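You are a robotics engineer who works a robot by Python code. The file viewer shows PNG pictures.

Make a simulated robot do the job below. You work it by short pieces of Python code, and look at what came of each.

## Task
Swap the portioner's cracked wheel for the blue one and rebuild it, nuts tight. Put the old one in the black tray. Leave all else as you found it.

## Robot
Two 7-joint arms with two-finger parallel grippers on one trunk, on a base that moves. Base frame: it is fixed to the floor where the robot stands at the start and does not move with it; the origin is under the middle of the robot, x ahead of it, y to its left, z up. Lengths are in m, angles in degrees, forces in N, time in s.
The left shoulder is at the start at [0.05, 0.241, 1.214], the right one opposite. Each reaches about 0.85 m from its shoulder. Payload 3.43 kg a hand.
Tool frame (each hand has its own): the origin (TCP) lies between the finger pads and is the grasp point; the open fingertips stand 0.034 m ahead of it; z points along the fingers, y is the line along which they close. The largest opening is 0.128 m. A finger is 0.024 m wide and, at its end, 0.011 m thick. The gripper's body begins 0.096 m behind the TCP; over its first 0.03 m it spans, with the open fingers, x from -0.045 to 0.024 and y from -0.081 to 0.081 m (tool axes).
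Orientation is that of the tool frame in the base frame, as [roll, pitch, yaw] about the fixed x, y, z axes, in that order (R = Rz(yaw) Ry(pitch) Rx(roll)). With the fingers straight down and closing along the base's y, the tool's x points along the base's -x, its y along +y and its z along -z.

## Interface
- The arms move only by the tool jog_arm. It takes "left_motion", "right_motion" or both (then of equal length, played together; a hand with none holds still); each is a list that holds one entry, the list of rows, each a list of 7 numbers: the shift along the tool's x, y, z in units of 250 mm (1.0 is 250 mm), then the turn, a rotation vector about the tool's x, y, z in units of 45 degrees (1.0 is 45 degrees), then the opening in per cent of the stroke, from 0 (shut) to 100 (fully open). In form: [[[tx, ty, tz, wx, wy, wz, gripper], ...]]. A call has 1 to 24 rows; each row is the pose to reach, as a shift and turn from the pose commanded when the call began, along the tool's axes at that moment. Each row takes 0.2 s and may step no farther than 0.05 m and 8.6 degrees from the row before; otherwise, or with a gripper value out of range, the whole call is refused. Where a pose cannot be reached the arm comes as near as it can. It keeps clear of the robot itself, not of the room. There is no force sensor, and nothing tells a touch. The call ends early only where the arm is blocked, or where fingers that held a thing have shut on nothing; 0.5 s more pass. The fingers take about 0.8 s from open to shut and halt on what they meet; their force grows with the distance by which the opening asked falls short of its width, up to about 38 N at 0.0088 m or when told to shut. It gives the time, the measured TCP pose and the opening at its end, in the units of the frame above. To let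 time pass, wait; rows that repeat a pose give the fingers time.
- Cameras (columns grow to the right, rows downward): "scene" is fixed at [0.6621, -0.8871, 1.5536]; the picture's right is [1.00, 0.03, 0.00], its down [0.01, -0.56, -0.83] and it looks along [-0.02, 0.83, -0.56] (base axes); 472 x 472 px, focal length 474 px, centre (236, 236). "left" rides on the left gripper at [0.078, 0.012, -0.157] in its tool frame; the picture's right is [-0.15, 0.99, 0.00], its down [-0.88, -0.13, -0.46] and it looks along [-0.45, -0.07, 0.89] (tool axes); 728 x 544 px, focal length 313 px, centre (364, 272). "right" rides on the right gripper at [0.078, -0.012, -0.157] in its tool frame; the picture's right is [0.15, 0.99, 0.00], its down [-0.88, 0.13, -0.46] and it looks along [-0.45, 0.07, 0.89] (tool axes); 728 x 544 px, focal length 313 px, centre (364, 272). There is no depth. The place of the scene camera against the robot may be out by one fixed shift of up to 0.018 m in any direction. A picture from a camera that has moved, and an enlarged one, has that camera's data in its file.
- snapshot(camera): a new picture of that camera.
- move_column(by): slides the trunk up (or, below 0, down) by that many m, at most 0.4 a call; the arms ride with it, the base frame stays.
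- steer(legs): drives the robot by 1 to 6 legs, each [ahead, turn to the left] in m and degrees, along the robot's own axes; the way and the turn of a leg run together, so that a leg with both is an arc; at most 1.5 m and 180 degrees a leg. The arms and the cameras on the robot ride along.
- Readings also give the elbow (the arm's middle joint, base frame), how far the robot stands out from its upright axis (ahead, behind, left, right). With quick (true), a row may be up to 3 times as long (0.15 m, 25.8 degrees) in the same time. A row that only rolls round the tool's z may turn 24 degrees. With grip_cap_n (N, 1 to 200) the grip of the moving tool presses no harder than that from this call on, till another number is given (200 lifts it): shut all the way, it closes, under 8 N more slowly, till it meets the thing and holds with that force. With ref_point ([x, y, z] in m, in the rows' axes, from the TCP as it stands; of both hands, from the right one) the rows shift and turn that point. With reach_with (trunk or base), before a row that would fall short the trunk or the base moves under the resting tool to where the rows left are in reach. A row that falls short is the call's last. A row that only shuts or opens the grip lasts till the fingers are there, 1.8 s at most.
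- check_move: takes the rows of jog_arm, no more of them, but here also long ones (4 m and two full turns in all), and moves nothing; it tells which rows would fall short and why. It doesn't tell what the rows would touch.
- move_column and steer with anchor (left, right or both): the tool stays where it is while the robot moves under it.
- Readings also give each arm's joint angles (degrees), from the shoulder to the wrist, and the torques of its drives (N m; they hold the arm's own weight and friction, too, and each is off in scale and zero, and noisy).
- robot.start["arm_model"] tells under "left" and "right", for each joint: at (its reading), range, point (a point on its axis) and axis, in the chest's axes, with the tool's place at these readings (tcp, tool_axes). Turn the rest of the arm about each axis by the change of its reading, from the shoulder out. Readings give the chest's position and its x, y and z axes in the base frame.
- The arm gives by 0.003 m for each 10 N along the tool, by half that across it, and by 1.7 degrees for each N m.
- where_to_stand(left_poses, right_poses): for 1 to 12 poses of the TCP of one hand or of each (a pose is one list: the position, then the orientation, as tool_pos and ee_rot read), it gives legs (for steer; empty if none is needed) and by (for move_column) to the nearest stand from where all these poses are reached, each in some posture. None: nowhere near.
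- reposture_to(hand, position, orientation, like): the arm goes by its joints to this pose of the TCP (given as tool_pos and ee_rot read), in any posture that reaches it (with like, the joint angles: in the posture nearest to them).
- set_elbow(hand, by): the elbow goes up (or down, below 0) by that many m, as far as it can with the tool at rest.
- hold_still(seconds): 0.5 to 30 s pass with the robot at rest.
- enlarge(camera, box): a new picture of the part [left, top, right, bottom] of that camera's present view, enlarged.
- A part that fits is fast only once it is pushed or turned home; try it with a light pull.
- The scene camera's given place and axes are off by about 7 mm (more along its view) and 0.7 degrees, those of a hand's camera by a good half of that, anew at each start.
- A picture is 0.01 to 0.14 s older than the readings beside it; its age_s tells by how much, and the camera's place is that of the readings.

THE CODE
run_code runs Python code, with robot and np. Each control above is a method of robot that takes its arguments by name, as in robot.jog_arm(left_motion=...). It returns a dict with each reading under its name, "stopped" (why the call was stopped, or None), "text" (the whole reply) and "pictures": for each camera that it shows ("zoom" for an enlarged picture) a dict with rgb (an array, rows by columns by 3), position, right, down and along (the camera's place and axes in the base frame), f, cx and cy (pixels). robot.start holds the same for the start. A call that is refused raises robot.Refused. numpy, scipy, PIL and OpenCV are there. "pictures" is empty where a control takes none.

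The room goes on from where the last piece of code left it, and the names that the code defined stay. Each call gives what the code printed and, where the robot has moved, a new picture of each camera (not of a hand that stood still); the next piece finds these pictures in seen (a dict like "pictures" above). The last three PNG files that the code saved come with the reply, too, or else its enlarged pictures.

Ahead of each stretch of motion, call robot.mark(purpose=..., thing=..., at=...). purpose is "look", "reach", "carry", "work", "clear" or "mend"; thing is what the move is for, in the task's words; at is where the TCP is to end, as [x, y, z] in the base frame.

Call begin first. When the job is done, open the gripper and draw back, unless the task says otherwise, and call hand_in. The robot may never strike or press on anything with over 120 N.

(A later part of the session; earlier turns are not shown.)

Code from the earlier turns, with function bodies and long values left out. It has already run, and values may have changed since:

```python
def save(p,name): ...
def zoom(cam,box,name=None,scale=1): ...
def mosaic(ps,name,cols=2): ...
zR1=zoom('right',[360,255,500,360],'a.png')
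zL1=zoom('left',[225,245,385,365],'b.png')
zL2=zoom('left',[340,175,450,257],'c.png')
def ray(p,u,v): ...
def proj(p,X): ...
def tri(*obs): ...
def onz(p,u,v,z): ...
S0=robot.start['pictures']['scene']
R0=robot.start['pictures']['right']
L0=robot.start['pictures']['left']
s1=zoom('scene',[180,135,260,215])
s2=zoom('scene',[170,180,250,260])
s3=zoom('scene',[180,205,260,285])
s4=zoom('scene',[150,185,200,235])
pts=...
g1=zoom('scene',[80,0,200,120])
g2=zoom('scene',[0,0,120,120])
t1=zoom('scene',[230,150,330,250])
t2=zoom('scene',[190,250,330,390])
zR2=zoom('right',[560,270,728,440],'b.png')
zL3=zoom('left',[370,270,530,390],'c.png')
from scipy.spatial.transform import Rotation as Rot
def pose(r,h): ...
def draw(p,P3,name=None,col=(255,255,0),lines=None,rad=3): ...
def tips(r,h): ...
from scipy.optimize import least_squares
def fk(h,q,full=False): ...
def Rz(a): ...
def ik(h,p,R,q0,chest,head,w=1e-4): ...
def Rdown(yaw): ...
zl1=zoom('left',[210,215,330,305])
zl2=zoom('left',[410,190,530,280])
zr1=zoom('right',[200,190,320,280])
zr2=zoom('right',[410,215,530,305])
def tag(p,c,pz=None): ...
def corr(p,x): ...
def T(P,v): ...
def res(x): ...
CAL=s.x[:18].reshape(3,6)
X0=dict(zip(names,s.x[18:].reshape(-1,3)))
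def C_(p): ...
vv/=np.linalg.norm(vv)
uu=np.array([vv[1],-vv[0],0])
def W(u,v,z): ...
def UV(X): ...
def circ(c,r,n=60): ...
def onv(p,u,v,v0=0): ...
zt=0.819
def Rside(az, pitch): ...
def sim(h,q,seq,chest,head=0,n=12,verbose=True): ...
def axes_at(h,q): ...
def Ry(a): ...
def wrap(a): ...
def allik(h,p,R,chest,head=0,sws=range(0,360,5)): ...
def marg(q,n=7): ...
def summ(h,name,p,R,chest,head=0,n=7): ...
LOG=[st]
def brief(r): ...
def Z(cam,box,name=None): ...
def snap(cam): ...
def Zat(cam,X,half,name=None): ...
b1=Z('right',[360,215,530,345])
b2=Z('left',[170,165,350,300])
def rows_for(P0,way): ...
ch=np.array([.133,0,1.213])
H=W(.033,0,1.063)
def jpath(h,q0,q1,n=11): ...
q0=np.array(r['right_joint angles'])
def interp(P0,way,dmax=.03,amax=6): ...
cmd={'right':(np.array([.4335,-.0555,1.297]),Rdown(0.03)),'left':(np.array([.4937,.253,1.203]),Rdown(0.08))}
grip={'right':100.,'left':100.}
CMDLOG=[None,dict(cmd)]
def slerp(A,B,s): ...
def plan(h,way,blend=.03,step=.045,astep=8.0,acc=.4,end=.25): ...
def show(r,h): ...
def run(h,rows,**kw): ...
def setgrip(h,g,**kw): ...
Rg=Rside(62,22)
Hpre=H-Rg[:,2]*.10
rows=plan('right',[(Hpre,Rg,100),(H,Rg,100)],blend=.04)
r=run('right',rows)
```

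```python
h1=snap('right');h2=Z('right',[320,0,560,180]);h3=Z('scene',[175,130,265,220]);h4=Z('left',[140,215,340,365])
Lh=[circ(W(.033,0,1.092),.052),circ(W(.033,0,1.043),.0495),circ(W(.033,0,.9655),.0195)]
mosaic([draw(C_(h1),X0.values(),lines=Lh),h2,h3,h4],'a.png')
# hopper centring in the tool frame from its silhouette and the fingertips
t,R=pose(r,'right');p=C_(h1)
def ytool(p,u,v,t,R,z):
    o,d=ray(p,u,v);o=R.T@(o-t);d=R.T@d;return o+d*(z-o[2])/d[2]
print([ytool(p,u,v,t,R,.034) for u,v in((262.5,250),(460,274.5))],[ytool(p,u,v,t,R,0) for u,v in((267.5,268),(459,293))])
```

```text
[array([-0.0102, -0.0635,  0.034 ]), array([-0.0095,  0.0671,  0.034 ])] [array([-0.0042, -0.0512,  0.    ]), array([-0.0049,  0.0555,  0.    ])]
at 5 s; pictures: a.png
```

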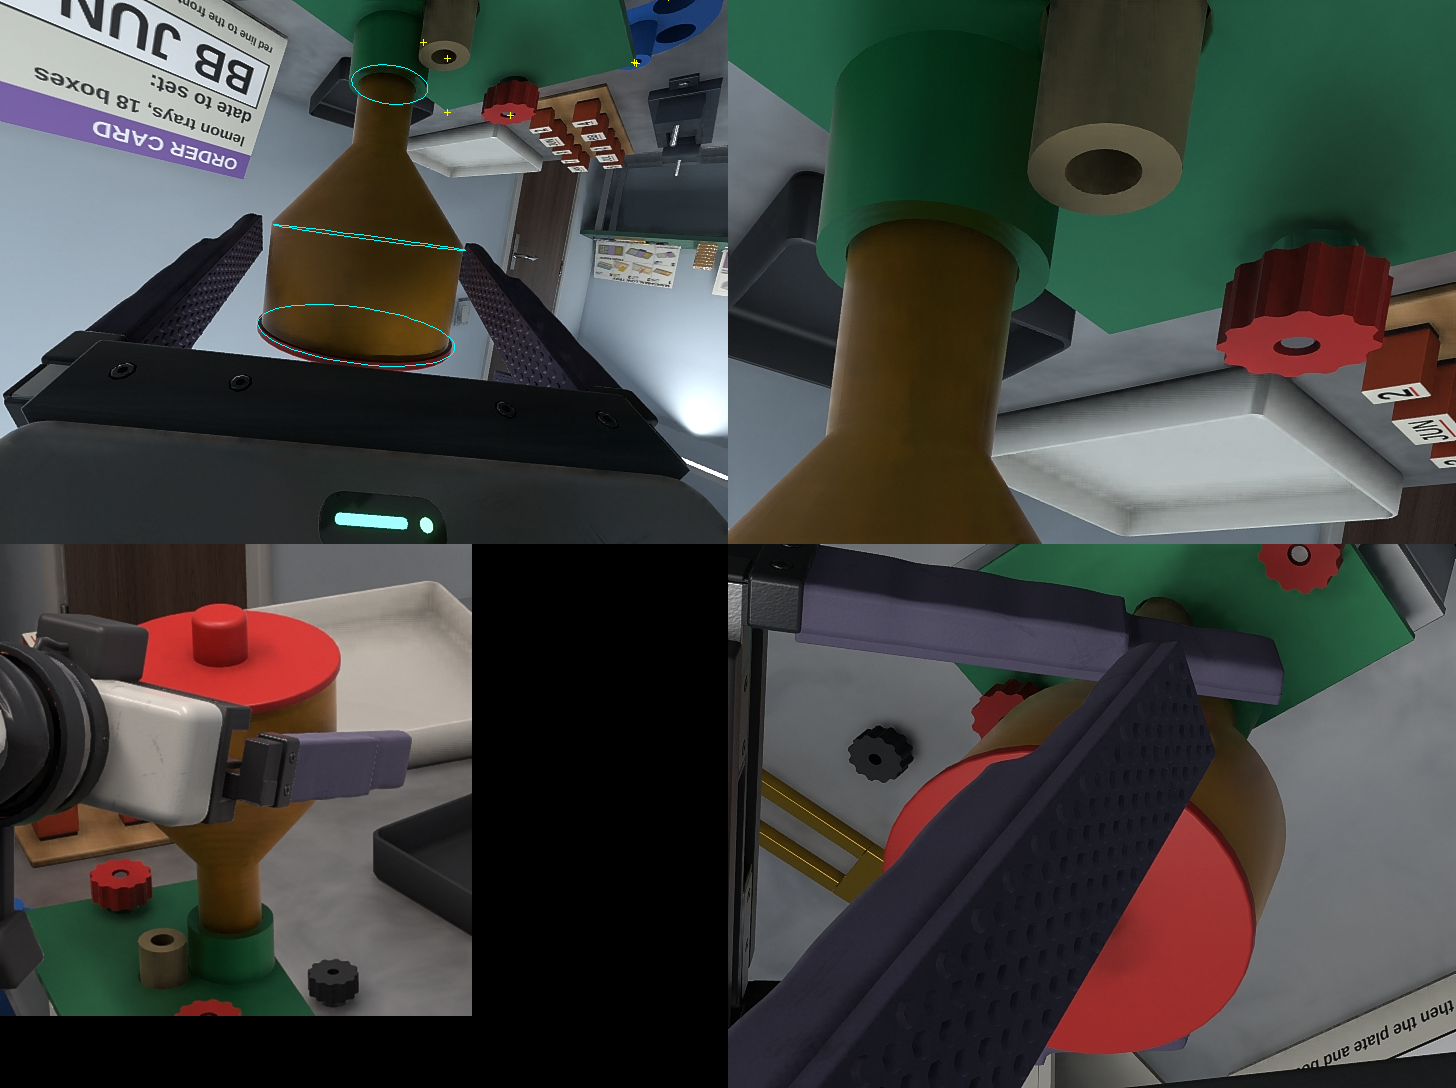

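```python
setgrip('right',0)
hgrip=Z('right',[320,0,560,180]);hgripS=Z('scene',[185,160,245,220]);hgripF=snap('right')
robot.mark(purpose='work',thing='hopper',at=(H+[0,0,.045]).tolist())
r=run('right',plan('right',[(H+[0,0,.011],None,None)],step=.005))
h5=Z('right',[320,0,560,180]);h6=Z('scene',[185,160,245,220])
mosaic([hgrip,h5,hgripS,h6],'a.png')
```

```text
[3] t=6.7 right pos [0.584  0.1069 1.0623] err mm [ 1.2  0.9 -0.7] deg [ 0.2 -0.1  0.2] open 0.0973 q [70.7, 31.3, -82.5, 119.9, -146.0, 36.6, -136.1] tq [12.29, -0.65, 6.56, 2.21, -0.5, -0.82, -0.09] chest 1.2138 stopped None
[4] t=8.0 right pos [0.5836 0.1058 1.0737] err mm [ 0.8 -0.2 -0.3] deg [ 0.1 -0.2  0.2] open 0.0973 q [72.3, 31.3, -82.0, 120.5, -144.3, 37.5, -135.9] tq [12.5, -0.89, 7.29, 2.15, -0.65, -0.99, -0.07] chest 1.2138 stopped None
at 8 s; pictures: scene, right, a.png
```

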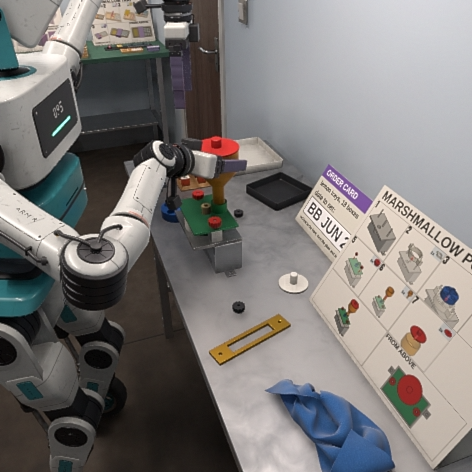

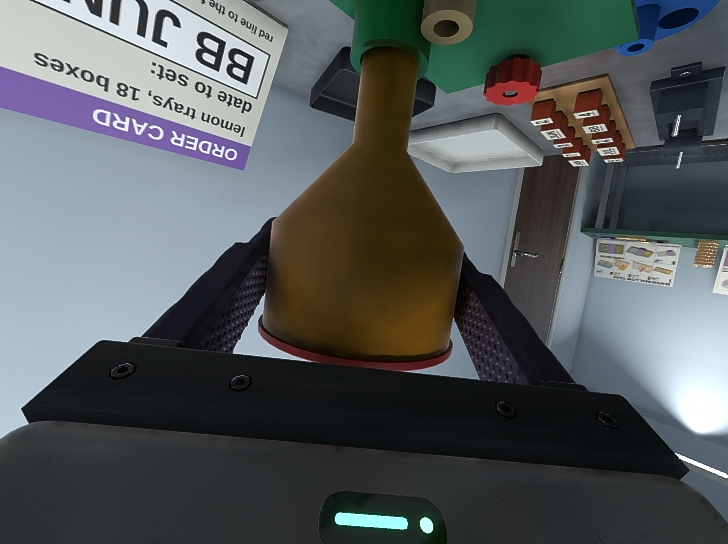

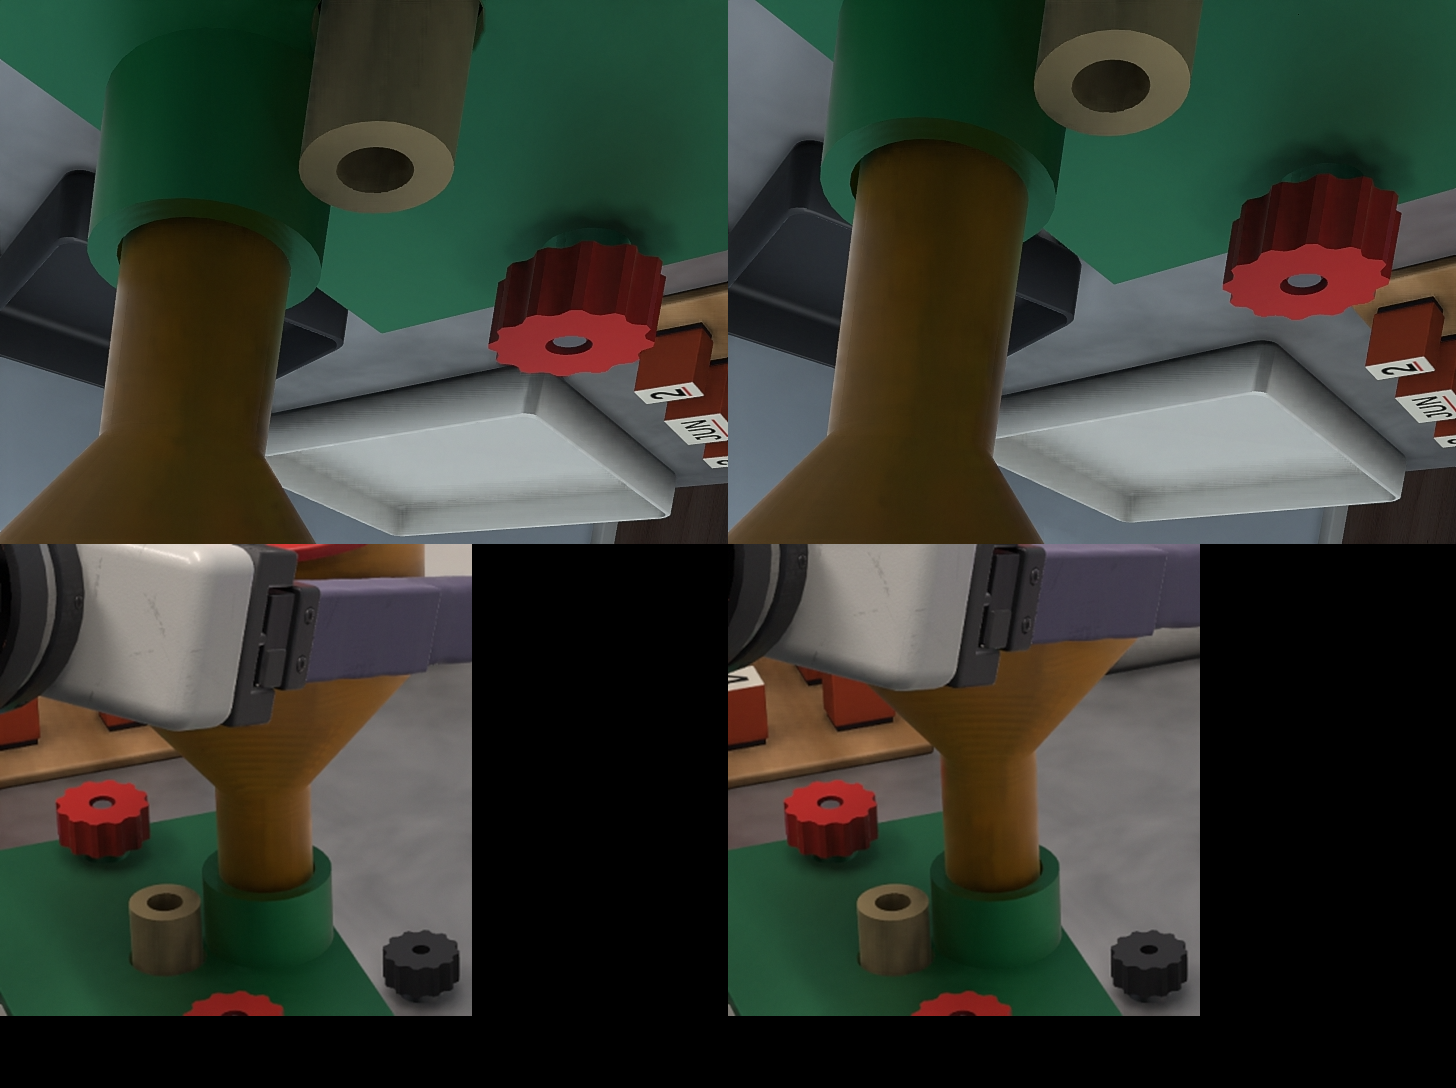

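```python
for pk,paz in(([.55,-.35,1.10],30),([.58,-.30,1.08],35),([.62,-.25,1.05],30),([.60,-.28,1.06],38),([.63,-.26,1.06],35),([.60,-.30,1.06],32)):
    rows=plan('right',[(H+[0,0,.06],None,None),(pk,Rside(paz,22),None)],blend=.02)
    back=[(H+[0,0,.05],Rg,0),(H,Rg,0)]
    print(pk,paz,len(rows),proj(C_(S0),np.array(pk)+[0,.05,.03]),UV(pk),robot.check_move(right_motion=[rows_for(cmd['right'],rows+back)])['text'][:150])
print(proj(C_(S0),W(0,-.07,.94)),proj(C_(S0),W(.09,-.10,zt)))
```

```text
[0.55, -0.35, 1.1] 30 13 [178.1025 241.5084] [-0.1661 -0.4115  1.1   ] every row is in reach
[0.58, -0.3, 1.08] 35 12 [201.4263 234.2799] [-0.1197 -0.3762  1.08  ] every row is in reach
[0.62, -0.25, 1.05] 30 11 [227.669  232.8047] [-0.0641 -0.3445  1.05  ] every row is in reach
[0.6, -0.28, 1.06] 38 12 [214.9065 237.6284] [-0.0938 -0.365   1.06  ] right hand would fall short: row 13, 14 (row 13: joint 1, 5 at its end (1 is at the shoulder); short by 0.133 m and 8.0 degrees; another posture of th
[0.63, -0.26, 1.06] 35 12 [233.1099 231.2751] [-0.0585 -0.3575  1.06  ] every row is in reach
[0.6, -0.3, 1.06] 32 12 [214.0785 244.4623] [-0.1012 -0.3836  1.06  ] every row is in reach
[215.1359 227.9018] [255.2099 268.2333]
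at 8 s; pictures: scene
```

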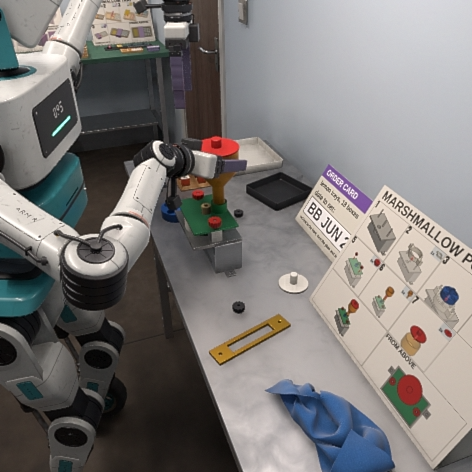

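```python
PK=np.array([.61,-.30,1.055]);RPK=Rside(31,22)
rows=plan('right',[(H+[0,0,.058],None,None),(PK,RPK,None)],blend=.018,acc=.3)
ck=robot.check_move(right_motion=[rows_for(cmd['right'],rows+[(H+[0,0,.05],Rg,0),(H,Rg,0)])])['text'];print(ck)
print(np.array([x[0]-H for x in rows[:5]]))
assert ck.startswith('every')
robot.mark(purpose='carry',thing='hopper',at=PK.tolist())
r=run('right',rows)
q0=np.array(r['left_joint angles'])
for tgt in (W(0,.07,1.05),):
  for yaw in(22,-160,180,150,130):
    for sw,i,j,q in allik('left',tgt,Rdown(yaw),ch,sws=range(85,130,10)):
      if i==0 and j==0 and marg(q)>0:
        P=jpath('left',q0,q);print(yaw,sw,j,q.round(),'len',np.linalg.norm(np.diff(P,axis=0),axis=1).sum().round(3),P[3].round(2),P[5].round(2),P[8].round(2))
```

```text
every row is in reach
[[ 0.      0.      0.024 ]
 [ 0.0001 -0.0018  0.0496]
 [ 0.0025 -0.038   0.0518]
 [ 0.0054 -0.0805  0.0449]
 [ 0.0083 -0.1231  0.038 ]]
[5] t=11.6 right pos [ 0.6097 -0.2987  1.0547] err mm [-0.3  1.3 -0.3] deg [-0.   0.1 -0. ] open 0.0973 q [60.2, 97.5, -77.6, 128.6, -112.2, 6.5, -165.3] tq [6.34, 4.66, 6.51, 1.26, -0.04, -1.35, -0.14] chest 1.2141 stopped None
22 85 0 [  93.   42.  -80.  115.   98. -100.   96.] len 0.439 [0.48 0.39 1.16] [0.49 0.36 1.09] [0.52 0.22 1.05]
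22 95 0 [105.  43. -93. 115. 103. -92.  94.] len 0.423 [0.48 0.38 1.16] [0.49 0.34 1.1 ] [0.52 0.2  1.06]
22 105 0 [ 116.   42. -106.  115.  108.  -84.   92.] len 0.42 [0.48 0.38 1.16] [0.5  0.33 1.1 ] [0.52 0.18 1.06]
22 115 0 [ 126.   39. -118.  115.  114.  -76.   89.] len 0.438 [0.49 0.37 1.16] [0.51 0.3  1.1 ] [0.52 0.15 1.07]
22 125 0 [ 134.   34. -129.  115.  120.  -68.   85.] len 0.469 [0.49 0.36 1.16] [0.52 0.27 1.11] [0.51 0.12 1.07]
-160 85 0 [  93.   42.  -80.  115.   98. -100.  -86.] len 0.439 [0.48 0.39 1.16] [0.49 0.36 1.09] [0.52 0.22 1.05]
-160 95 0 [105.  43. -93. 115. 103. -92. -88.] len 0.423 [0.48 0.38 1.16] [0.49 0.34 1.1 ] [0.52 0.2  1.06]
-160 105 0 [ 116.   42. -106.  115.  108.  -84.  -90.] len 0.42 [0.48 0.38 1.16] [0.5  0.33 1.1 ] [0.52 0.18 1.06]
-160 115 0 [ 126.   39. -118.  115.  114.  -76.  -93.] len 0.438 [0.49 0.37 1.16] [0.51 0.3  1.1 ] [0.52 0.15 1.07]
-160 125 0 [ 134.   34. -129.  115.  120.  -68.  -97.] len 0.469 [0.49 0.36 1.16] [0.52 0.27 1.11] [0.51 0.12 1.07]
180 85 0 [  93.   42.  -80.  115.   98. -100. -106.] len 0.439 [0.48 0.39 1.16] [0.49 0.36 1.09] [0.52 0.22 1.05]
180 95 0 [ 105.   43.  -93.  115.  103.  -92. -108.] len 0.423 [0.48 0.38 1.16] [0.49 0.34 1.1 ] [0.52 0.2  1.06]
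180 105 0 [ 116.   42. -106.  115.  108.  -84. -110.] len 0.42 [0.48 0.38 1.16] [0.5  0.33 1.1 ] [0.52 0.18 1.06]
180 115 0 [ 126.   39. -118.  115.  114.  -76. -113.] len 0.438 [0.49 0.37 1.16] [0.51 0.3  1.1 ] [0.52 0.15 1.07]
180 125 0 [ 134.   34. -129.  115.  120.  -68. -117.] len 0.469 [0.49 0.36 1.16] [0.52 0.27 1.11] [0.51 0.12 1.07]
150 85 0 [  93.   42.  -80.  115.   98. -100. -136.] len 0.439 [0.48 0.39 1.16] [0.49 0.36 1.09] [0.52 0.22 1.05]
150 95 0 [ 105.   43.  -93.  115.  103.  -92. -138.] len 0.423 [0.48 0.38 1.16] [0.49 0.34 1.1 ] [0.52 0.2  1.06]
150 105 0 [ 116.   42. -106.  115.  108.  -84. -140.] len 0.42 [0.48 0.38 1.16] [0.5  0.33 1.1 ] [0.52 0.18 1.06]
150 115 0 [ 126.   39. -118.  115.  114.  -76. -143.] len 0.438 [0.49 0.37 1.16] [0.51 0.3  1.1 ] [0.52 0.15 1.07]
150 125 0 [ 134.   34. -129.  115.  120.  -68. -147.] len 0.469 [0.49 0.36 1.16] [0.52 0.27 1.11] [0.51 0.12 1.07]
130 85 0 [  93.   42.  -80.  115.   98. -100. -156.] len 0.439 [0.48 0.39 1.16] [0.49 0.36 1.09] [0.52 0.22 1.05]
130 95 0 [ 105.   43.  -93.  115.  103.  -92. -158.] len 0.423 [0.48 0.38 1.16] [0.49 0.34 1.1 ] [0.52 0.2  1.06]
130 105 0 [ 116.   42. -106.  115.  108.  -84. -160.] len 0.42 [0.48 0.38 1.16] [0.5  0.33 1.1 ] [0.52 0.18 1.06]
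130 115 0 [ 126.   39. -118.  115.  114.  -76. -163.] len 0.438 [0.49 0.37 1.16] [0.51 0.3  1.1 ] [0.52 0.15 1.07]
130 125 0 [ 134.   34. -129.  115.  120.  -68. -167.] len 0.469 [0.49 0.36 1.16] [0.52 0.27 1.11] [0.51 0.12 1.07]
at 12 s; pictures: scene, right
```

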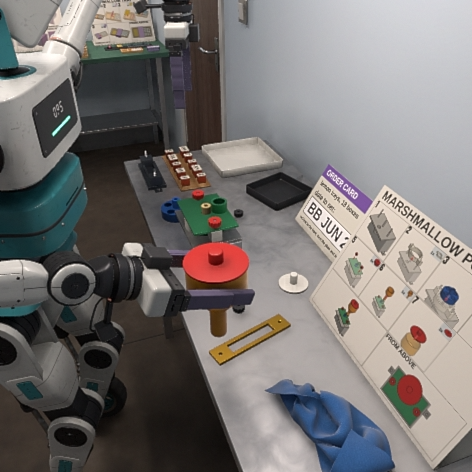

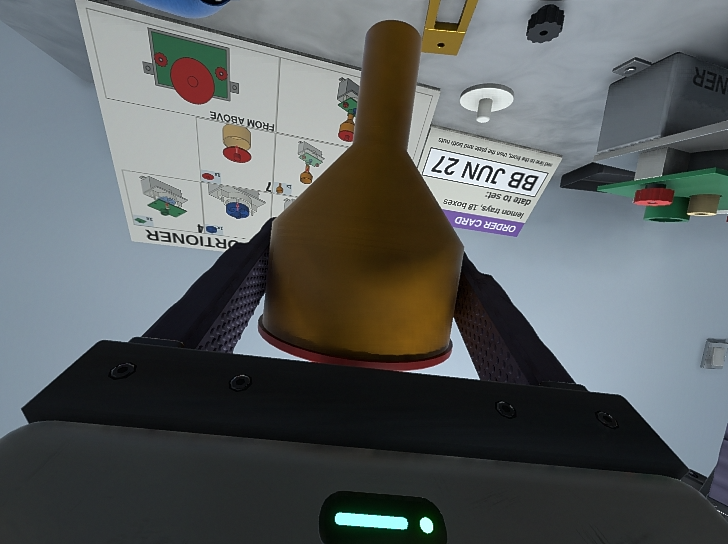

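```python
hpark=Z('right',[300,0,500,150])
card=Z('right',[100,100,300,250]);side0=Z('right',[608,150,728,240]);sc0=Z('scene',[175,180,240,245])
tgt=W(0,.0695,1.045);yaw0=130
eul=Rot.from_matrix(Rdown(yaw0)).as_euler('xyz',degrees=True)
robot.mark(purpose='reach',thing='left red nut',at=W(0,.0695,.981).tolist())
r=robot.reposture_to(hand='left',position=tgt.tolist(),orientation=eul.tolist(),like=[105,43,-95,115,103,-90,-158])
cmd['left']=(tgt,Rdown(yaw0));LOG.append(r);CMDLOG.append(dict(cmd));show(r,'left');print(r['text'])
n1=snap('left');n1z=Zat('left',W(0,.0695,.96),60)
mosaic([dict(rgb=card['rgb'][::-1,::-1]),dict(rgb=side0['rgb'][::-1,::-1]),draw(C_(n1),X0.values()),draw(C_(n1z),X0.values())],'a.png')
```

```text
[6] t=16.0 left pos [0.5261 0.1583 1.0442] err mm [-0.3 -0.  -0.8] deg [-0.1  0.2 -0.1] open 0.128 q [102.2, 43.1, -91.2, 115.6, 101.4, -92.6, -157.5] tq [9.34, -0.42, 5.09, -0.63, -0.06, -0.14, -0.03] chest 1.2133 stopped None
t: 16.0
left_tool_pos: [0.5261, 0.1583, 1.0442]
left_ee_rot: [179.8, 0.1, -50.1]
left_opening: 0.128
left_joint angles: [102.2, 43.1, -91.2, 115.6, 101.4, -92.6, -157.5]
left_joint torques: [9.34, -0.42, 5.09, -0.63, -0.06, -0.14, -0.03]
left_elbow: [0.4204, 0.4381, 1.2608]
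right_tool_pos: [0.6097, -0.2989, 1.0545]
right_ee_rot: [-179.9, 67.9, -148.8]
right_opening: 0.0973
right_joint angles: [64.0, 97.5, -80.9, 128.7, -110.3, 7.2, -167.3]
right_joint torques: [5.9, 3.96, 6.93, 1.47, -0.02, -1.3, -0.19]
right_elbow: [0.1679, -0.5531, 1.2256]
trunk travel left (down, up): [-0.385, 0.016]
robot x, y, heading: [0.1307, 0.001, 0.2]
stands out: [0.536, 0.28, 0.497, 0.613]
chest position: [0.1347, -0.0001, 1.2133]
chest axes: [[1.0, 0.0014, 0.0], [-0.0014, 1.0, 0.0003], [0.0, -0.0003, 1.0]]
at 16 s; pictures: scene, left, a.png
```

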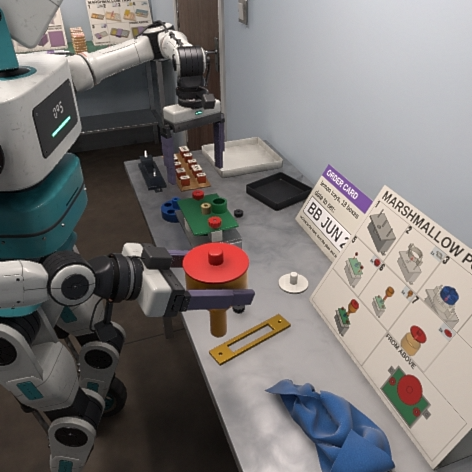

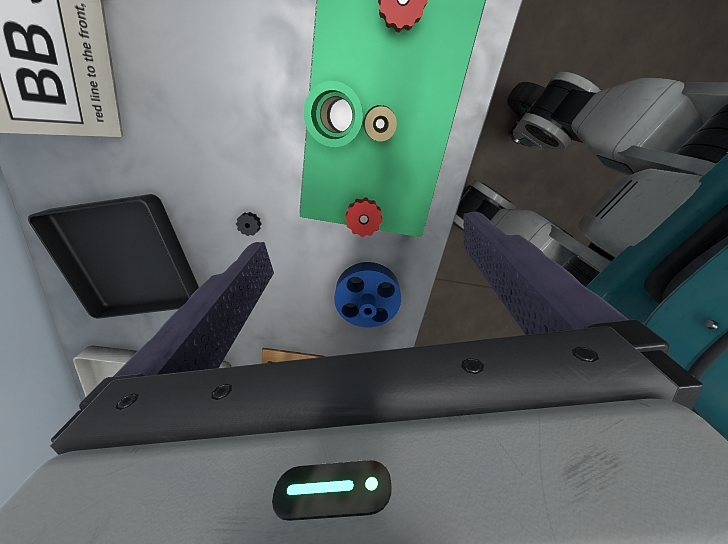

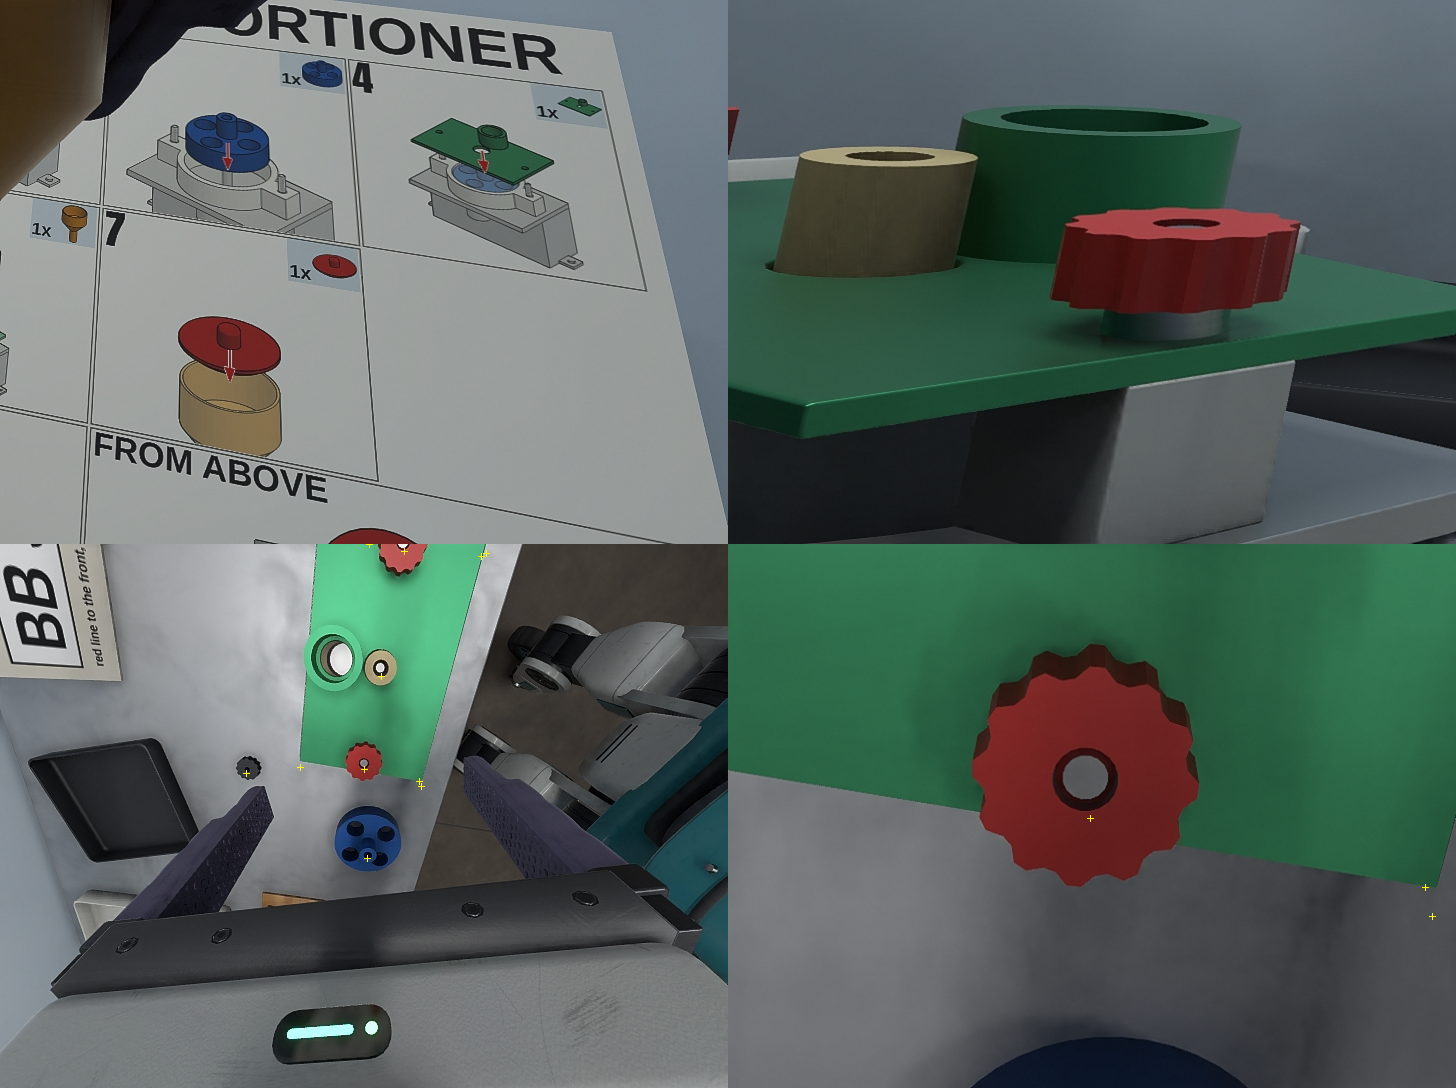

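```python
from scipy.ndimage import map_coordinates,gaussian_filter
import cv2
def rect(p,X,half,n=360):
    """top view of the plane z=X[2] round X, +u up, +v left"""
    g=np.linspace(half,-half,n);U,V=np.meshgrid(g,g,indexing='ij')
    uv=proj(p,np.array(X)+U[...,None]*uu+V[...,None]*vv).astype(np.float32)
    im=cv2.remap(np.asarray(p['rgb']).astype(np.uint8),uv[...,0]-.5,uv[...,1]-.5,cv2.INTER_LINEAR)
    im[n//2,::4]=(255,255,0);im[::4,n//2]=(255,255,0);return dict(rgb=im)
def fitc(p,X,r,search=.006,angs=None,win=.0012,fixr=False):
    im=gaussian_filter(np.asarray(p['rgb']).astype(float),(1,1,0));X=np.array(X,float)
    A=np.radians(np.arange(0,360,5) if angs is None else np.array(angs));Dd=np.c_[np.cos(A),np.sin(A),0*A]
    def samp(P):
        uv=proj(p,P);return np.stack([map_coordinates(im[...,c],[uv[...,1]-.5,uv[...,0]-.5],order=1,mode='nearest') for c in range(3)],-1)
    if search>0:
        g=np.arange(-search,search+1e-9,.0004);G=np.array([[a,b,0] for a in g for b in g])
        sc=np.sqrt(np.linalg.norm(samp(X+G[:,None]+Dd*(r+.0005))-samp(X+G[:,None]+Dd*(r-.0005)),axis=-1)).mean(1);X=X+G[sc.argmax()]
    for it in range(2):
        rr=np.linspace(r-win,r+win,61);S=samp(X+Dd[:,None]*rr[None,:,None]);g=np.linalg.norm(np.gradient(S,axis=1),axis=-1)
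        w=np.maximum(g-.7*g.max(1,keepdims=True),0)+1e-9;E=X+Dd*((w*rr).sum(1)/w.sum(1))[:,None]
        s=least_squares(lambda x:(np.linalg.norm(E[:,:2]-x[:2],axis=1)-(r if fixr else x[2]))*1e3,[X[0],X[1],r],loss='cauchy',f_scale=.1,x_scale=1e-3)
        X[:2]=s.x[:2];r=r if fixr else s.x[2]
    return X,r,np.median(np.abs(s.fun))
v6={n:Zat('left',X,61) for n,X in dict(hub=W(.015,0,.96),nutR=X0['nutR'],nutL=X0['nutL'],blue=X0['bluehub'],blacknut=X0['blacknut'],plFL=X0['plFL']).items()}
mosaic([v6[n] for n in('hub','nutR','blue','plFL')],'a.png')
for n,im,X,rad in(('hub','hub',X0['hub'],.011),('hubin','hub',X0['hub'],.0055),('axle','hub',W(0,0,.945),.004),('sock','hub',W(.033,0,.9655),.02),('sockin','hub',W(.033,0,.9655),.015),('nutL','nutL',X0['nutL'],.0045),('stud','nutL',X0['nutL']-[0,0,.002],.003),('blue','blue',X0['bluehub'],.0055),('bn','blacknut',X0['blacknut'],.003)):
    Xc,rr,e=fitc(C_(v6[im]),X,rad,.008);print(n,UV(Xc),rr,e)
for k,p in((0,L0),(1,b2),(6,n1),(0,R0),(1,b1),(2,h1),(3,hgrip),(4,h5),(5,hpark)):
    h=p['cam'];rr=LOG[k];t,R=pose(rr,h);tf,Rf=fk(h,rr[h+'_joint angles'])
    print(k,h,'read-fk',(t-tf).round(4),'cam-fk',(p['position']-tf-Rf@[.078,.012 if h=='left' else -.012,-.157]).round(4),np.degrees(Rot.from_matrix(R@Rf.T).as_rotvec()).round(2),Rf.T@p['along'],Rf.T@p['right'])
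```

```text
hub [ 0.0017 -0.0049  0.9618] 0.010917068144568168 0.016780088642562134
hubin [ 0.0017 -0.0049  0.9618] 0.0054711528954940695 0.010898959985778008
axle [ 0.0021 -0.0058  0.945 ] 0.0042198107613345155 0.3036526895710142
sock [ 0.0345 -0.0048  0.9655] 0.01988394529756913 0.032287083788022294
sockin [ 0.0345 -0.0049  0.9655] 0.014836357528649776 0.02621936152309365
nutL [0.0014 0.065  0.9606] 0.0037344502455300497 0.12249822957065282
stud [0.0015 0.0648 0.9586] 0.0029875847403949525 0.0126415718442231
blue [-0.0285  0.2101  0.8706] 0.005467739952154062 0.017607764290624925
bn [0.1334 0.1345 0.837 ] 0.003265855267257341 0.018314059464987147
0 left read-fk [-0.     -0.0008  1.213 ] cam-fk [ 0.0021 -0.0015  1.2134] [-0.05  0.11  0.07] [-0.4514 -0.0666  0.8898] [-0.1466  0.9892 -0.0002]
1 left read-fk [0.1341 0.0007 1.2142] cam-fk [ 0.1344 -0.0015  1.2137] [-0.05  0.11  0.07] [-0.4522 -0.0667  0.8895] [-0.1438  0.9896  0.0012]
6 left read-fk [0.1346 0.0002 1.2126] cam-fk [ 0.1359 -0.0001  1.2123] [ 0.01 -0.05  0.08] [-0.4505 -0.0665  0.8904] [-0.145   0.9895  0.0006]
0 right read-fk [-0.0012  0.0009  1.2138] cam-fk [0.0004 0.0011 1.2147] [0.16 0.01 0.07] [-0.4513  0.0676  0.8898] [ 0.1467  0.9891 -0.0008]
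1 right read-fk [0.134  0.0008 1.2136] cam-fk [0.1341 0.0012 1.2138] [ 0.1  -0.03  0.23] [-0.4517  0.068   0.8896] [0.1498 0.9888 0.0005]
2 right read-fk [0.1346 0.0011 1.2131] cam-fk [0.1343 0.0013 1.2138] [-0.01  0.04  0.05] [-0.4495  0.0684  0.8906] [ 0.1462  0.9893 -0.0022]
3 right read-fk [0.1348 0.001  1.2138] cam-fk [0.1346 0.0013 1.2143] [ 0.03 -0.    0.03] [-0.4505  0.0681  0.8901] [ 0.1467  0.9891 -0.0014]
4 right read-fk [ 0.1351 -0.0001  1.2136] cam-fk [0.1355 0.0008 1.2148] [-0.04 -0.05  0.08] [-0.4506  0.068   0.8902] [ 0.1477  0.9891 -0.0008]
5 right read-fk [0.1349 0.0013 1.2128] cam-fk [0.1345 0.0013 1.2142] [0.06 0.14 0.06] [-0.4504  0.0681  0.8903] [ 0.1469  0.9891 -0.0012]
at 16 s; pictures: a.png
```

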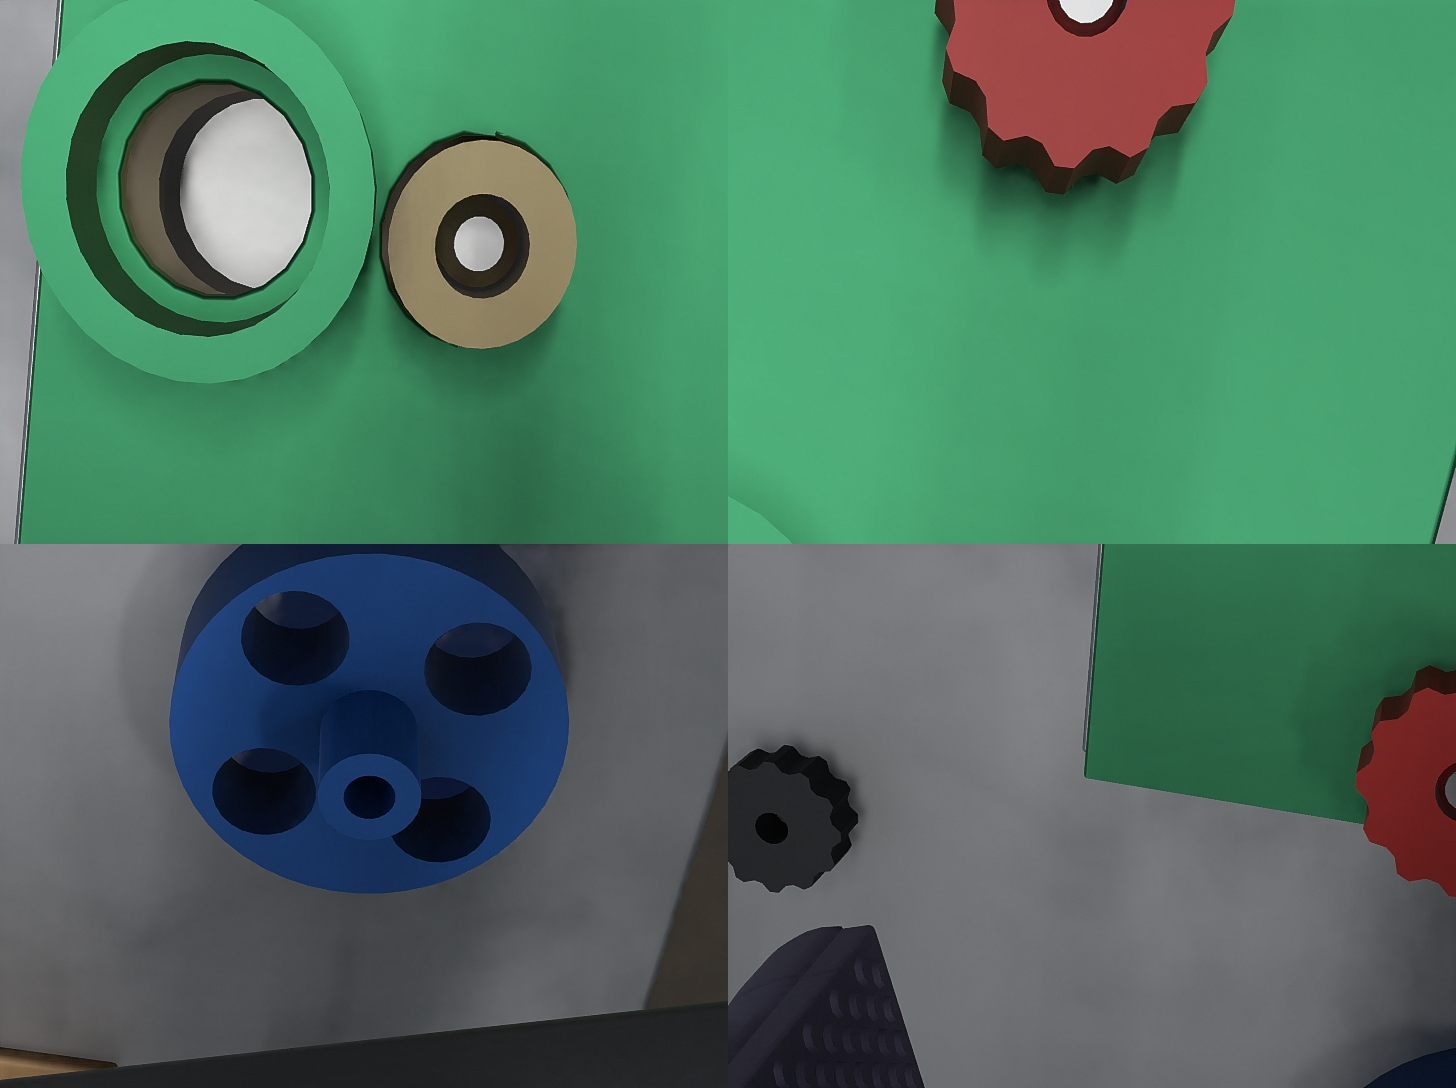

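```python
CH=np.array([.1347,.0002,1.2135]);CR=Rz(.08)
def tpose(k,h):
    rr=LOG[k];t,R=fk(h,rr[h+'_joint angles']);R=Rot.from_matrix(R).as_matrix()
    if k==0:return t+[.0004,0,1.2135],R
    return CH+CR@t+[0,0,.016-rr['trunk travel left (down, up)'][1]],CR@R
def orth(a,rr):
    a=np.array(a)/np.linalg.norm(a);rr=np.array(rr)-a*(a@rr);rr/=np.linalg.norm(rr);return np.c_[rr,np.cross(a,rr),a]
NOM={'left':(np.array([.078,.0115,-.157]),orth([-.451,-.0672,.89],[-.1466,.9892,0])),'right':(np.array([.078,-.0115,-.157]),orth([-.451,.0672,.89],[.1466,.9892,0])),
     'scene':(np.array(S0['position']),orth(S0['along'],S0['right']))}
MNT={c:np.zeros(6) for c in NOM};DP={}
def campose(c,k,m=None,d=None):
    m=MNT[c] if m is None else m;o=NOM[c][0]+m[:3];B=NOM[c][1]@Rot.from_rotvec(m[3:]).as_matrix()
    if c=='scene' or k is None:return o,B
    t,R=tpose(k,c);d=DP.get((c,k),np.zeros(6)) if d is None else d
    R=Rot.from_rotvec(d[3:]).as_matrix()@R;return t+d[:3]+R@o,R@B
def setcam(p,o,B):
    q=dict(p);q['position']=o;q['right'],q['down'],q['along']=B.T;return q
Cold=C_
def C_(p):return setcam(p,*campose(p['cam'],p.get('k')))
def Ct(p):return setcam(p,*campose(p['cam'],None))   # in the tool frame
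for p in(zl1,zl2,zL1,zL2,zL3,L0,zr1,zr2,zR1,zR2,R0,s1,s2,s3,s4,g1,g2,t1,t2,S0):p['k']=0
OBS=[]
def add(n,p,u,v,s=.7):OBS.append((n,p['cam'],p['k'] if p['cam']!='scene' else None,(u-p['cx'])/p['f'],(v-p['cy'])/p['f'],s/p['f']))
def addc(n,p,rad,search=.006,X=None,s=.5,**kw):
    P=C_(p);Xc,rr,e=fitc(P,X0[n] if X is None else X,rad,search,**kw);uv=proj(P,Xc);print(n,p['cam'],p['k'],UV(Xc),round(rr,5),round(e,3),uv.round(1));add(n,p,*uv,s);return Xc
for n,o in pts.items():
    if n in('nutR','nutL','hub','bluehub'):continue
    for p,u,v in o:add(n,p,u,v,1.2)
# stud tops (by eye), hub tops
for n,p,u,v in(('studR',zR1,139,355),('studR',zL1,105,426),('studL',zR1,516,281.5),('studL',zL1,428.5,262),('studR',b1,173.5,193.5),('studL',b1,515,119.5),('studL',b2,1243-728,213.5),
  ('hub',zR1,326,321),('hub',zL1,259.5,349.5),('hub',b1,342.5,158.5),('hub',hgrip,375.5,169),('hub',h5,1111-728,85),('bluehub',zL2,339.5,314.5),('bluehub',zr2,654,267),
  ('plNR',b1,116,66),('plFR',b1,163,289),('baseNR',b1,91,29),('footR',b1,95,136),('plNL',b2,1190-728,39),('plFL',b2,1371-728,308),('plNR',b2,812-728,279),('plFL',v6['plFL'],1086-728,777-544),
  ('nutL',s2,165.5,74.5),('nutR',s2,264.5,238),('nutL',hgrip,569,344),('nutL',h5,1304-728,284),('plNR',side0,728-(805-728),544-404),('nutR',side0,728-(1187-728),544-222.5),('hub',side0,728-(890-728),544-156.5),('sock',side0,728-(1104-728),544-120)):
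    add(n,p,u,v,1.2)
X0['studL']=X0['nutL']-[0,0,.001];X0['studR']=X0['nutR']-[0,0,.001];X0['sock']=W(.033,0,.9655)
Bs=NOM['scene'][1];MNT['scene']=np.r_[Bs@CAL[0,:3],CAL[0,3:]]
addc('hub',v6['hub'],.011,.009);addc('sock',v6['hub'],.02,.009);addc('studL',v6['nutL'],.003,.009);addc('bluehub',v6['blue'],.0055,.009);addc('blacknut',v6['blacknut'],.0033,.009)
addc('nutL',v6['nutL'],.0043,.009,win=.0005)
addc('hub',sc0,.0055,.003);addc('sock',sc0,.015,.003);addc('bluehub',s4,.0055,.003)
TIP=[('left',zl1,329,162,1,-1),('left',zl1,388,353,-1,-1),('left',zl2,326,143,1,1),('left',zl2,326,350,-1,1),('right',zr1,378,153,1,-1),('right',zr1,381,366,-1,-1),('right',zr2,340,168,1,1),('right',zr2,280,360,-1,1)]
def BA(verbose=True):
    ns=sorted({o[0] for o in OBS});ks=sorted({(o[1],o[2]) for o in OBS if o[1]!='scene'});cs=['scene','left','right']
    def un(x):
        return dict(zip(cs,x[:18].reshape(3,6))),x[18:21],dict(zip(ns,x[21:21+3*len(ns)].reshape(-1,3))),dict(zip(ks,x[21+3*len(ns):].reshape(-1,6)))
    def f(x):
        M,tp,X,D=un(x);cp={k:campose(*k,M[k[0]],D[k]) for k in ks};cp[('scene',None)]=campose('scene',None,M['scene']);r=[]
        for n,c,k,a,b,s in OBS:
            o,B=cp[(c,k)];d=B.T@(X[n]-o);r+=[(d[0]/d[2]-a)/s,(d[1]/d[2]-b)/s]
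        ct={c:campose(c,None,M[c]) for c in('left','right')}
        for c,p,u,v,sx,sy in TIP:
            o,B=ct[c];d=B.T@(tp*[sx,sy,1]-o);r+=[(p['cx']+p['f']*d[0]/d[2]-u)/2.5,(p['cy']+p['f']*d[1]/d[2]-v)/2.5]
        r+=list((tp-[.012,.064,.034])/[.0008,.0005,.0015])+list(M['scene']/([.012]*3+[.008]*3))
        for c in('left','right'):r+=list(M[c]/([.003]*3+[.005]*3))
        for k in ks:r+=list(D[k]/([.0007 if k[1]==0 else .00035]*3+[.001]*3))
        r+=list((X['nutL']-X['studL'])[:2]/.0002)+list((X['nutR']-X['studR'])[:2]/.0002)+[(X['studL']-X['studR'])[2]/.0001]
        return np.array(r)
    x0=np.r_[np.ravel([MNT[c] for c in cs]),.012,.064,.034,np.ravel([X0[n] for n in ns]),np.ravel([DP.get(k,np.zeros(6)) for k in ks])]
    s=least_squares(f,x0,loss='soft_l1',x_scale=1e-3);M,tp,X,D=un(s.x);MNT.update(M);X0.update(X);DP.update(D)
    sd=un(np.sqrt(np.diag(np.linalg.inv(s.jac.T@s.jac))))
    print('rms',np.sqrt(np.mean(s.fun**2)),'tip',tp)
    for c in cs:print(c,M[c])
    for n in ns:print(n,X[n],UV(X[n]),(sd[2][n]*1e3).round(2))
    for i,o in enumerate(OBS):
        if np.abs(s.fun[2*i:2*i+2]).max()>2.5:print('  off',o[:3],s.fun[2*i:2*i+2].round(1))
    if verbose:
        for k in ks:print(k,(D[k]*1e3).round(2))
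BA()
```

```text
hub left 6 [ 0.0001 -0.0019  0.9618] 0.01099 0.017 [482.4 246.8]
sock left 6 [ 0.0331 -0.0018  0.9655] 0.01998 0.034 [198.1 194. ]
studL left 6 [0.     0.068  0.9596] 0.003 0.013 [357.5 234.2]
bluehub left 6 [-0.0308  0.2149  0.8706] 0.00551 0.021 [369.5 253.4]
blacknut left 6 [0.1315 0.1382 0.837 ] 0.00327 0.02 [371.8 248.7]
nutL left 6 [0.     0.068  0.9606] 0.0043 0.015 [357.4 236.2]
hub scene 5 [-0.0001 -0.0005  0.9618] 0.00538 0.035 [224.8 185.3]
sock scene 5 [0.0335 0.0018 0.9655] 0.01476 0.093 [319.  154.7]
bluehub scene 0 [-0.0288  0.2143  0.8706] 0.00537 0.038 [243.1 133. ]
rms 0.4576235681364649 tip [0.0118 0.0647 0.034 ]
scene [ 0.0013 -0.0068 -0.0166  0.0056 -0.0109  0.0064]
left [-0.002   0.0022 -0.0004  0.0039 -0.0113 -0.0035]
right [-0.0005  0.0006  0.004  -0.0041 -0.0028  0.0058]
baseNL [0.4647 0.1539 0.9092] [-0.059   0.0882  0.9092] [0.51 0.53 0.82]
baseNR [ 0.53   -0.0125  0.9087] [-0.0598 -0.0906  0.9087] [0.61 0.59 0.93]
blacknut [0.6251 0.272  0.8377] [0.1338 0.1386 0.8377] [0.44 0.64 1.3 ]
bluehub [0.446  0.2823 0.8714] [-0.0288  0.2144  0.8714] [0.43 0.47 0.88]
footR [0.6135 0.0066 0.8253] [ 0.0248 -0.1037  0.8253] [0.72 0.72 1.16]
hub [0.5528 0.0927 0.9614] [ 0.0002 -0.0013  0.9614] [0.3  0.38 0.51]
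nutL [0.527  0.1577 0.9602] [0.0003 0.0687 0.9602] [0.3  0.37 0.54]
nutR [0.5788 0.0277 0.9604] [ 0.0004 -0.0713  0.9604] [0.38 0.51 0.55]
plFL [0.5721 0.1894 0.9422] [0.054  0.0814 0.9422] [0.3  0.43 0.8 ]
plFR [0.6331 0.0353 0.9424] [ 0.0536 -0.0843  0.9424] [0.59 0.61 0.85]
plNL [0.4728 0.1499 0.9415] [-0.0529  0.0815  0.9415] [0.46 0.43 0.78]
plNR [ 0.5334 -0.0038  0.9422] [-0.0534 -0.0837  0.9422] [0.41 0.5  0.55]
sock [0.5834 0.1048 0.9663] [ 0.0332 -0.0013  0.9663] [0.29 0.4  0.56]
studL [0.527  0.1577 0.9596] [0.0003 0.0687 0.9596] [0.29 0.36 0.61]
studR [0.5788 0.0277 0.9596] [ 0.0004 -0.0713  0.9596] [0.41 0.48 0.61]
('left', 0) [-0.07  0.21  0.24 -0.13  0.03  0.29]
('left', 1) [ 0.05 -0.08  0.   -0.16 -0.12  0.16]
('left', 6) [ 0.   -0.16 -0.1  -0.2  -0.26 -0.12]
('right', 0) [-0.01  0.48  0.21  0.3  -0.03  0.43]
('right', 1) [-0.08  0.1  -0.02  0.15  0.11  0.39]
('right', 3) [-0.01  0.01  0.02  0.15  0.07 -0.13]
('right', 4) [ 0.05 -0.   -0.11 -0.06 -0.1  -0.12]
('right', 5) [ 0.01 -0.02  0.11  0.43  0.12 -0.51]
at 16 s; pictures: none, as the robot has not moved
```

```python
c0=(X0['studR']+X0['studL'])/2;c0[2]=0
vv=X0['studL']-X0['studR'];vv[2]=0;vv/=np.linalg.norm(vv);uu=np.array([vv[1],-vv[0],0]);ang=np.degrees(np.arctan2(uu[1],uu[0]));print(ang,c0)
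def lobes(p,X,r=.0142):
    A=np.radians(np.arange(0,360,1.));uv=proj(p,np.array(X)+r*np.c_[np.cos(A),np.sin(A),0*A]);im=np.asarray(p['rgb']).astype(float)
    red=im[...,0]-im[...,1];s=np.maximum(map_coordinates(red,[uv[:,1]-.5,uv[:,0]-.5],order=1),0)
    z=(s*np.exp(12j*A)).sum()/s.sum();return np.degrees(np.angle(z))/12,abs(z)
ph,qq=lobes(C_(v6['nutL']),X0['nutL']);print('lobe at',ph,qq)
def act(h='left'):return tpose(len(LOG)-1,h)
def show(r,h):
    t,R=act(h);e=(t-cmd[h][0])*1000;ea=np.degrees(Rot.from_matrix(R@cmd[h][1].T).as_rotvec());e2=(np.array(r[h+'_tool_pos'])-cmd[h][0])*1000
    print(f"[{len(LOG)-1}] t={r['t']} {h} fk {t} fk-cmd {e.round(1)} read-cmd {e2.round(1)} deg {ea.round(1)} open {r[h+'_opening']} q {r[h+'_joint angles']} tq {r[h+'_joint torques']} up {r['trunk travel left (down, up)'][1]} {r['stopped'] or ''}")
show(LOG[-1],'left')
# closing axis points to azimuth yaw+90; put it between two lobes
def yaw_for(ph,near):return near+((ph+15-90-near+15)%30-15)
y1=yaw_for(ph,135);print(y1)
NL=np.r_[X0['studL'][:2],0];NR=np.r_[X0['studR'][:2],0];up=np.array([0,0,1.])
ZN=.980
rows=plan('left',[(NL+up*1.01,Rdown(y1),38),(NL+up*ZN,None,38)],step=.018)
robot.mark(purpose='reach',thing='left red nut',at=(NL+up*ZN).tolist())
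r=run('left',rows)
a=Zat('left',X0['nutL'],61);b=Z('scene',[175,180,240,245])
mosaic([draw(C_(a),[X0['nutL']]),b],'a.png')
Xc,rr,e=fitc(Ct(a),[0,0,ZN-.9596],.003,.003);print('stud in tool',Xc,rr,e)
```

```text
21.733912808684536 [0.5529 0.0927 0.    ]
lobe at -4.665653584423006 0.46039778187751773
[6] t=16.0 left fk [0.526  0.1589 1.0451] fk-cmd [-0.4  0.5  0.1] read-cmd [-0.3 -0.  -0.8] deg [-0.1  0.3 -0.1] open 0.128 q [102.2, 43.1, -91.2, 115.6, 101.4, -92.6, -157.5] tq [9.34, -0.42, 5.09, -0.63, -0.06, -0.14, -0.03] up 0.016 
130.334346415577
[7] t=17.4 left fk [0.5271 0.1571 0.9801] fk-cmd [ 0.1 -0.6  0.1] read-cmd [ 1.  -1.8  1.4] deg [ 0.1 -0.2 -0.1] open 0.0485 q [95.9, 42.9, -96.3, 117.1, 92.6, -86.1, -156.0] tq [9.82, -0.07, 5.12, 0.02, -0.05, 0.05, 0.03] up 0.016 
stud in tool [-0.0003  0.0003  0.0204] 0.0029778253559545726 0.011864889739275197
at 17 s; pictures: scene, left, a.png
```

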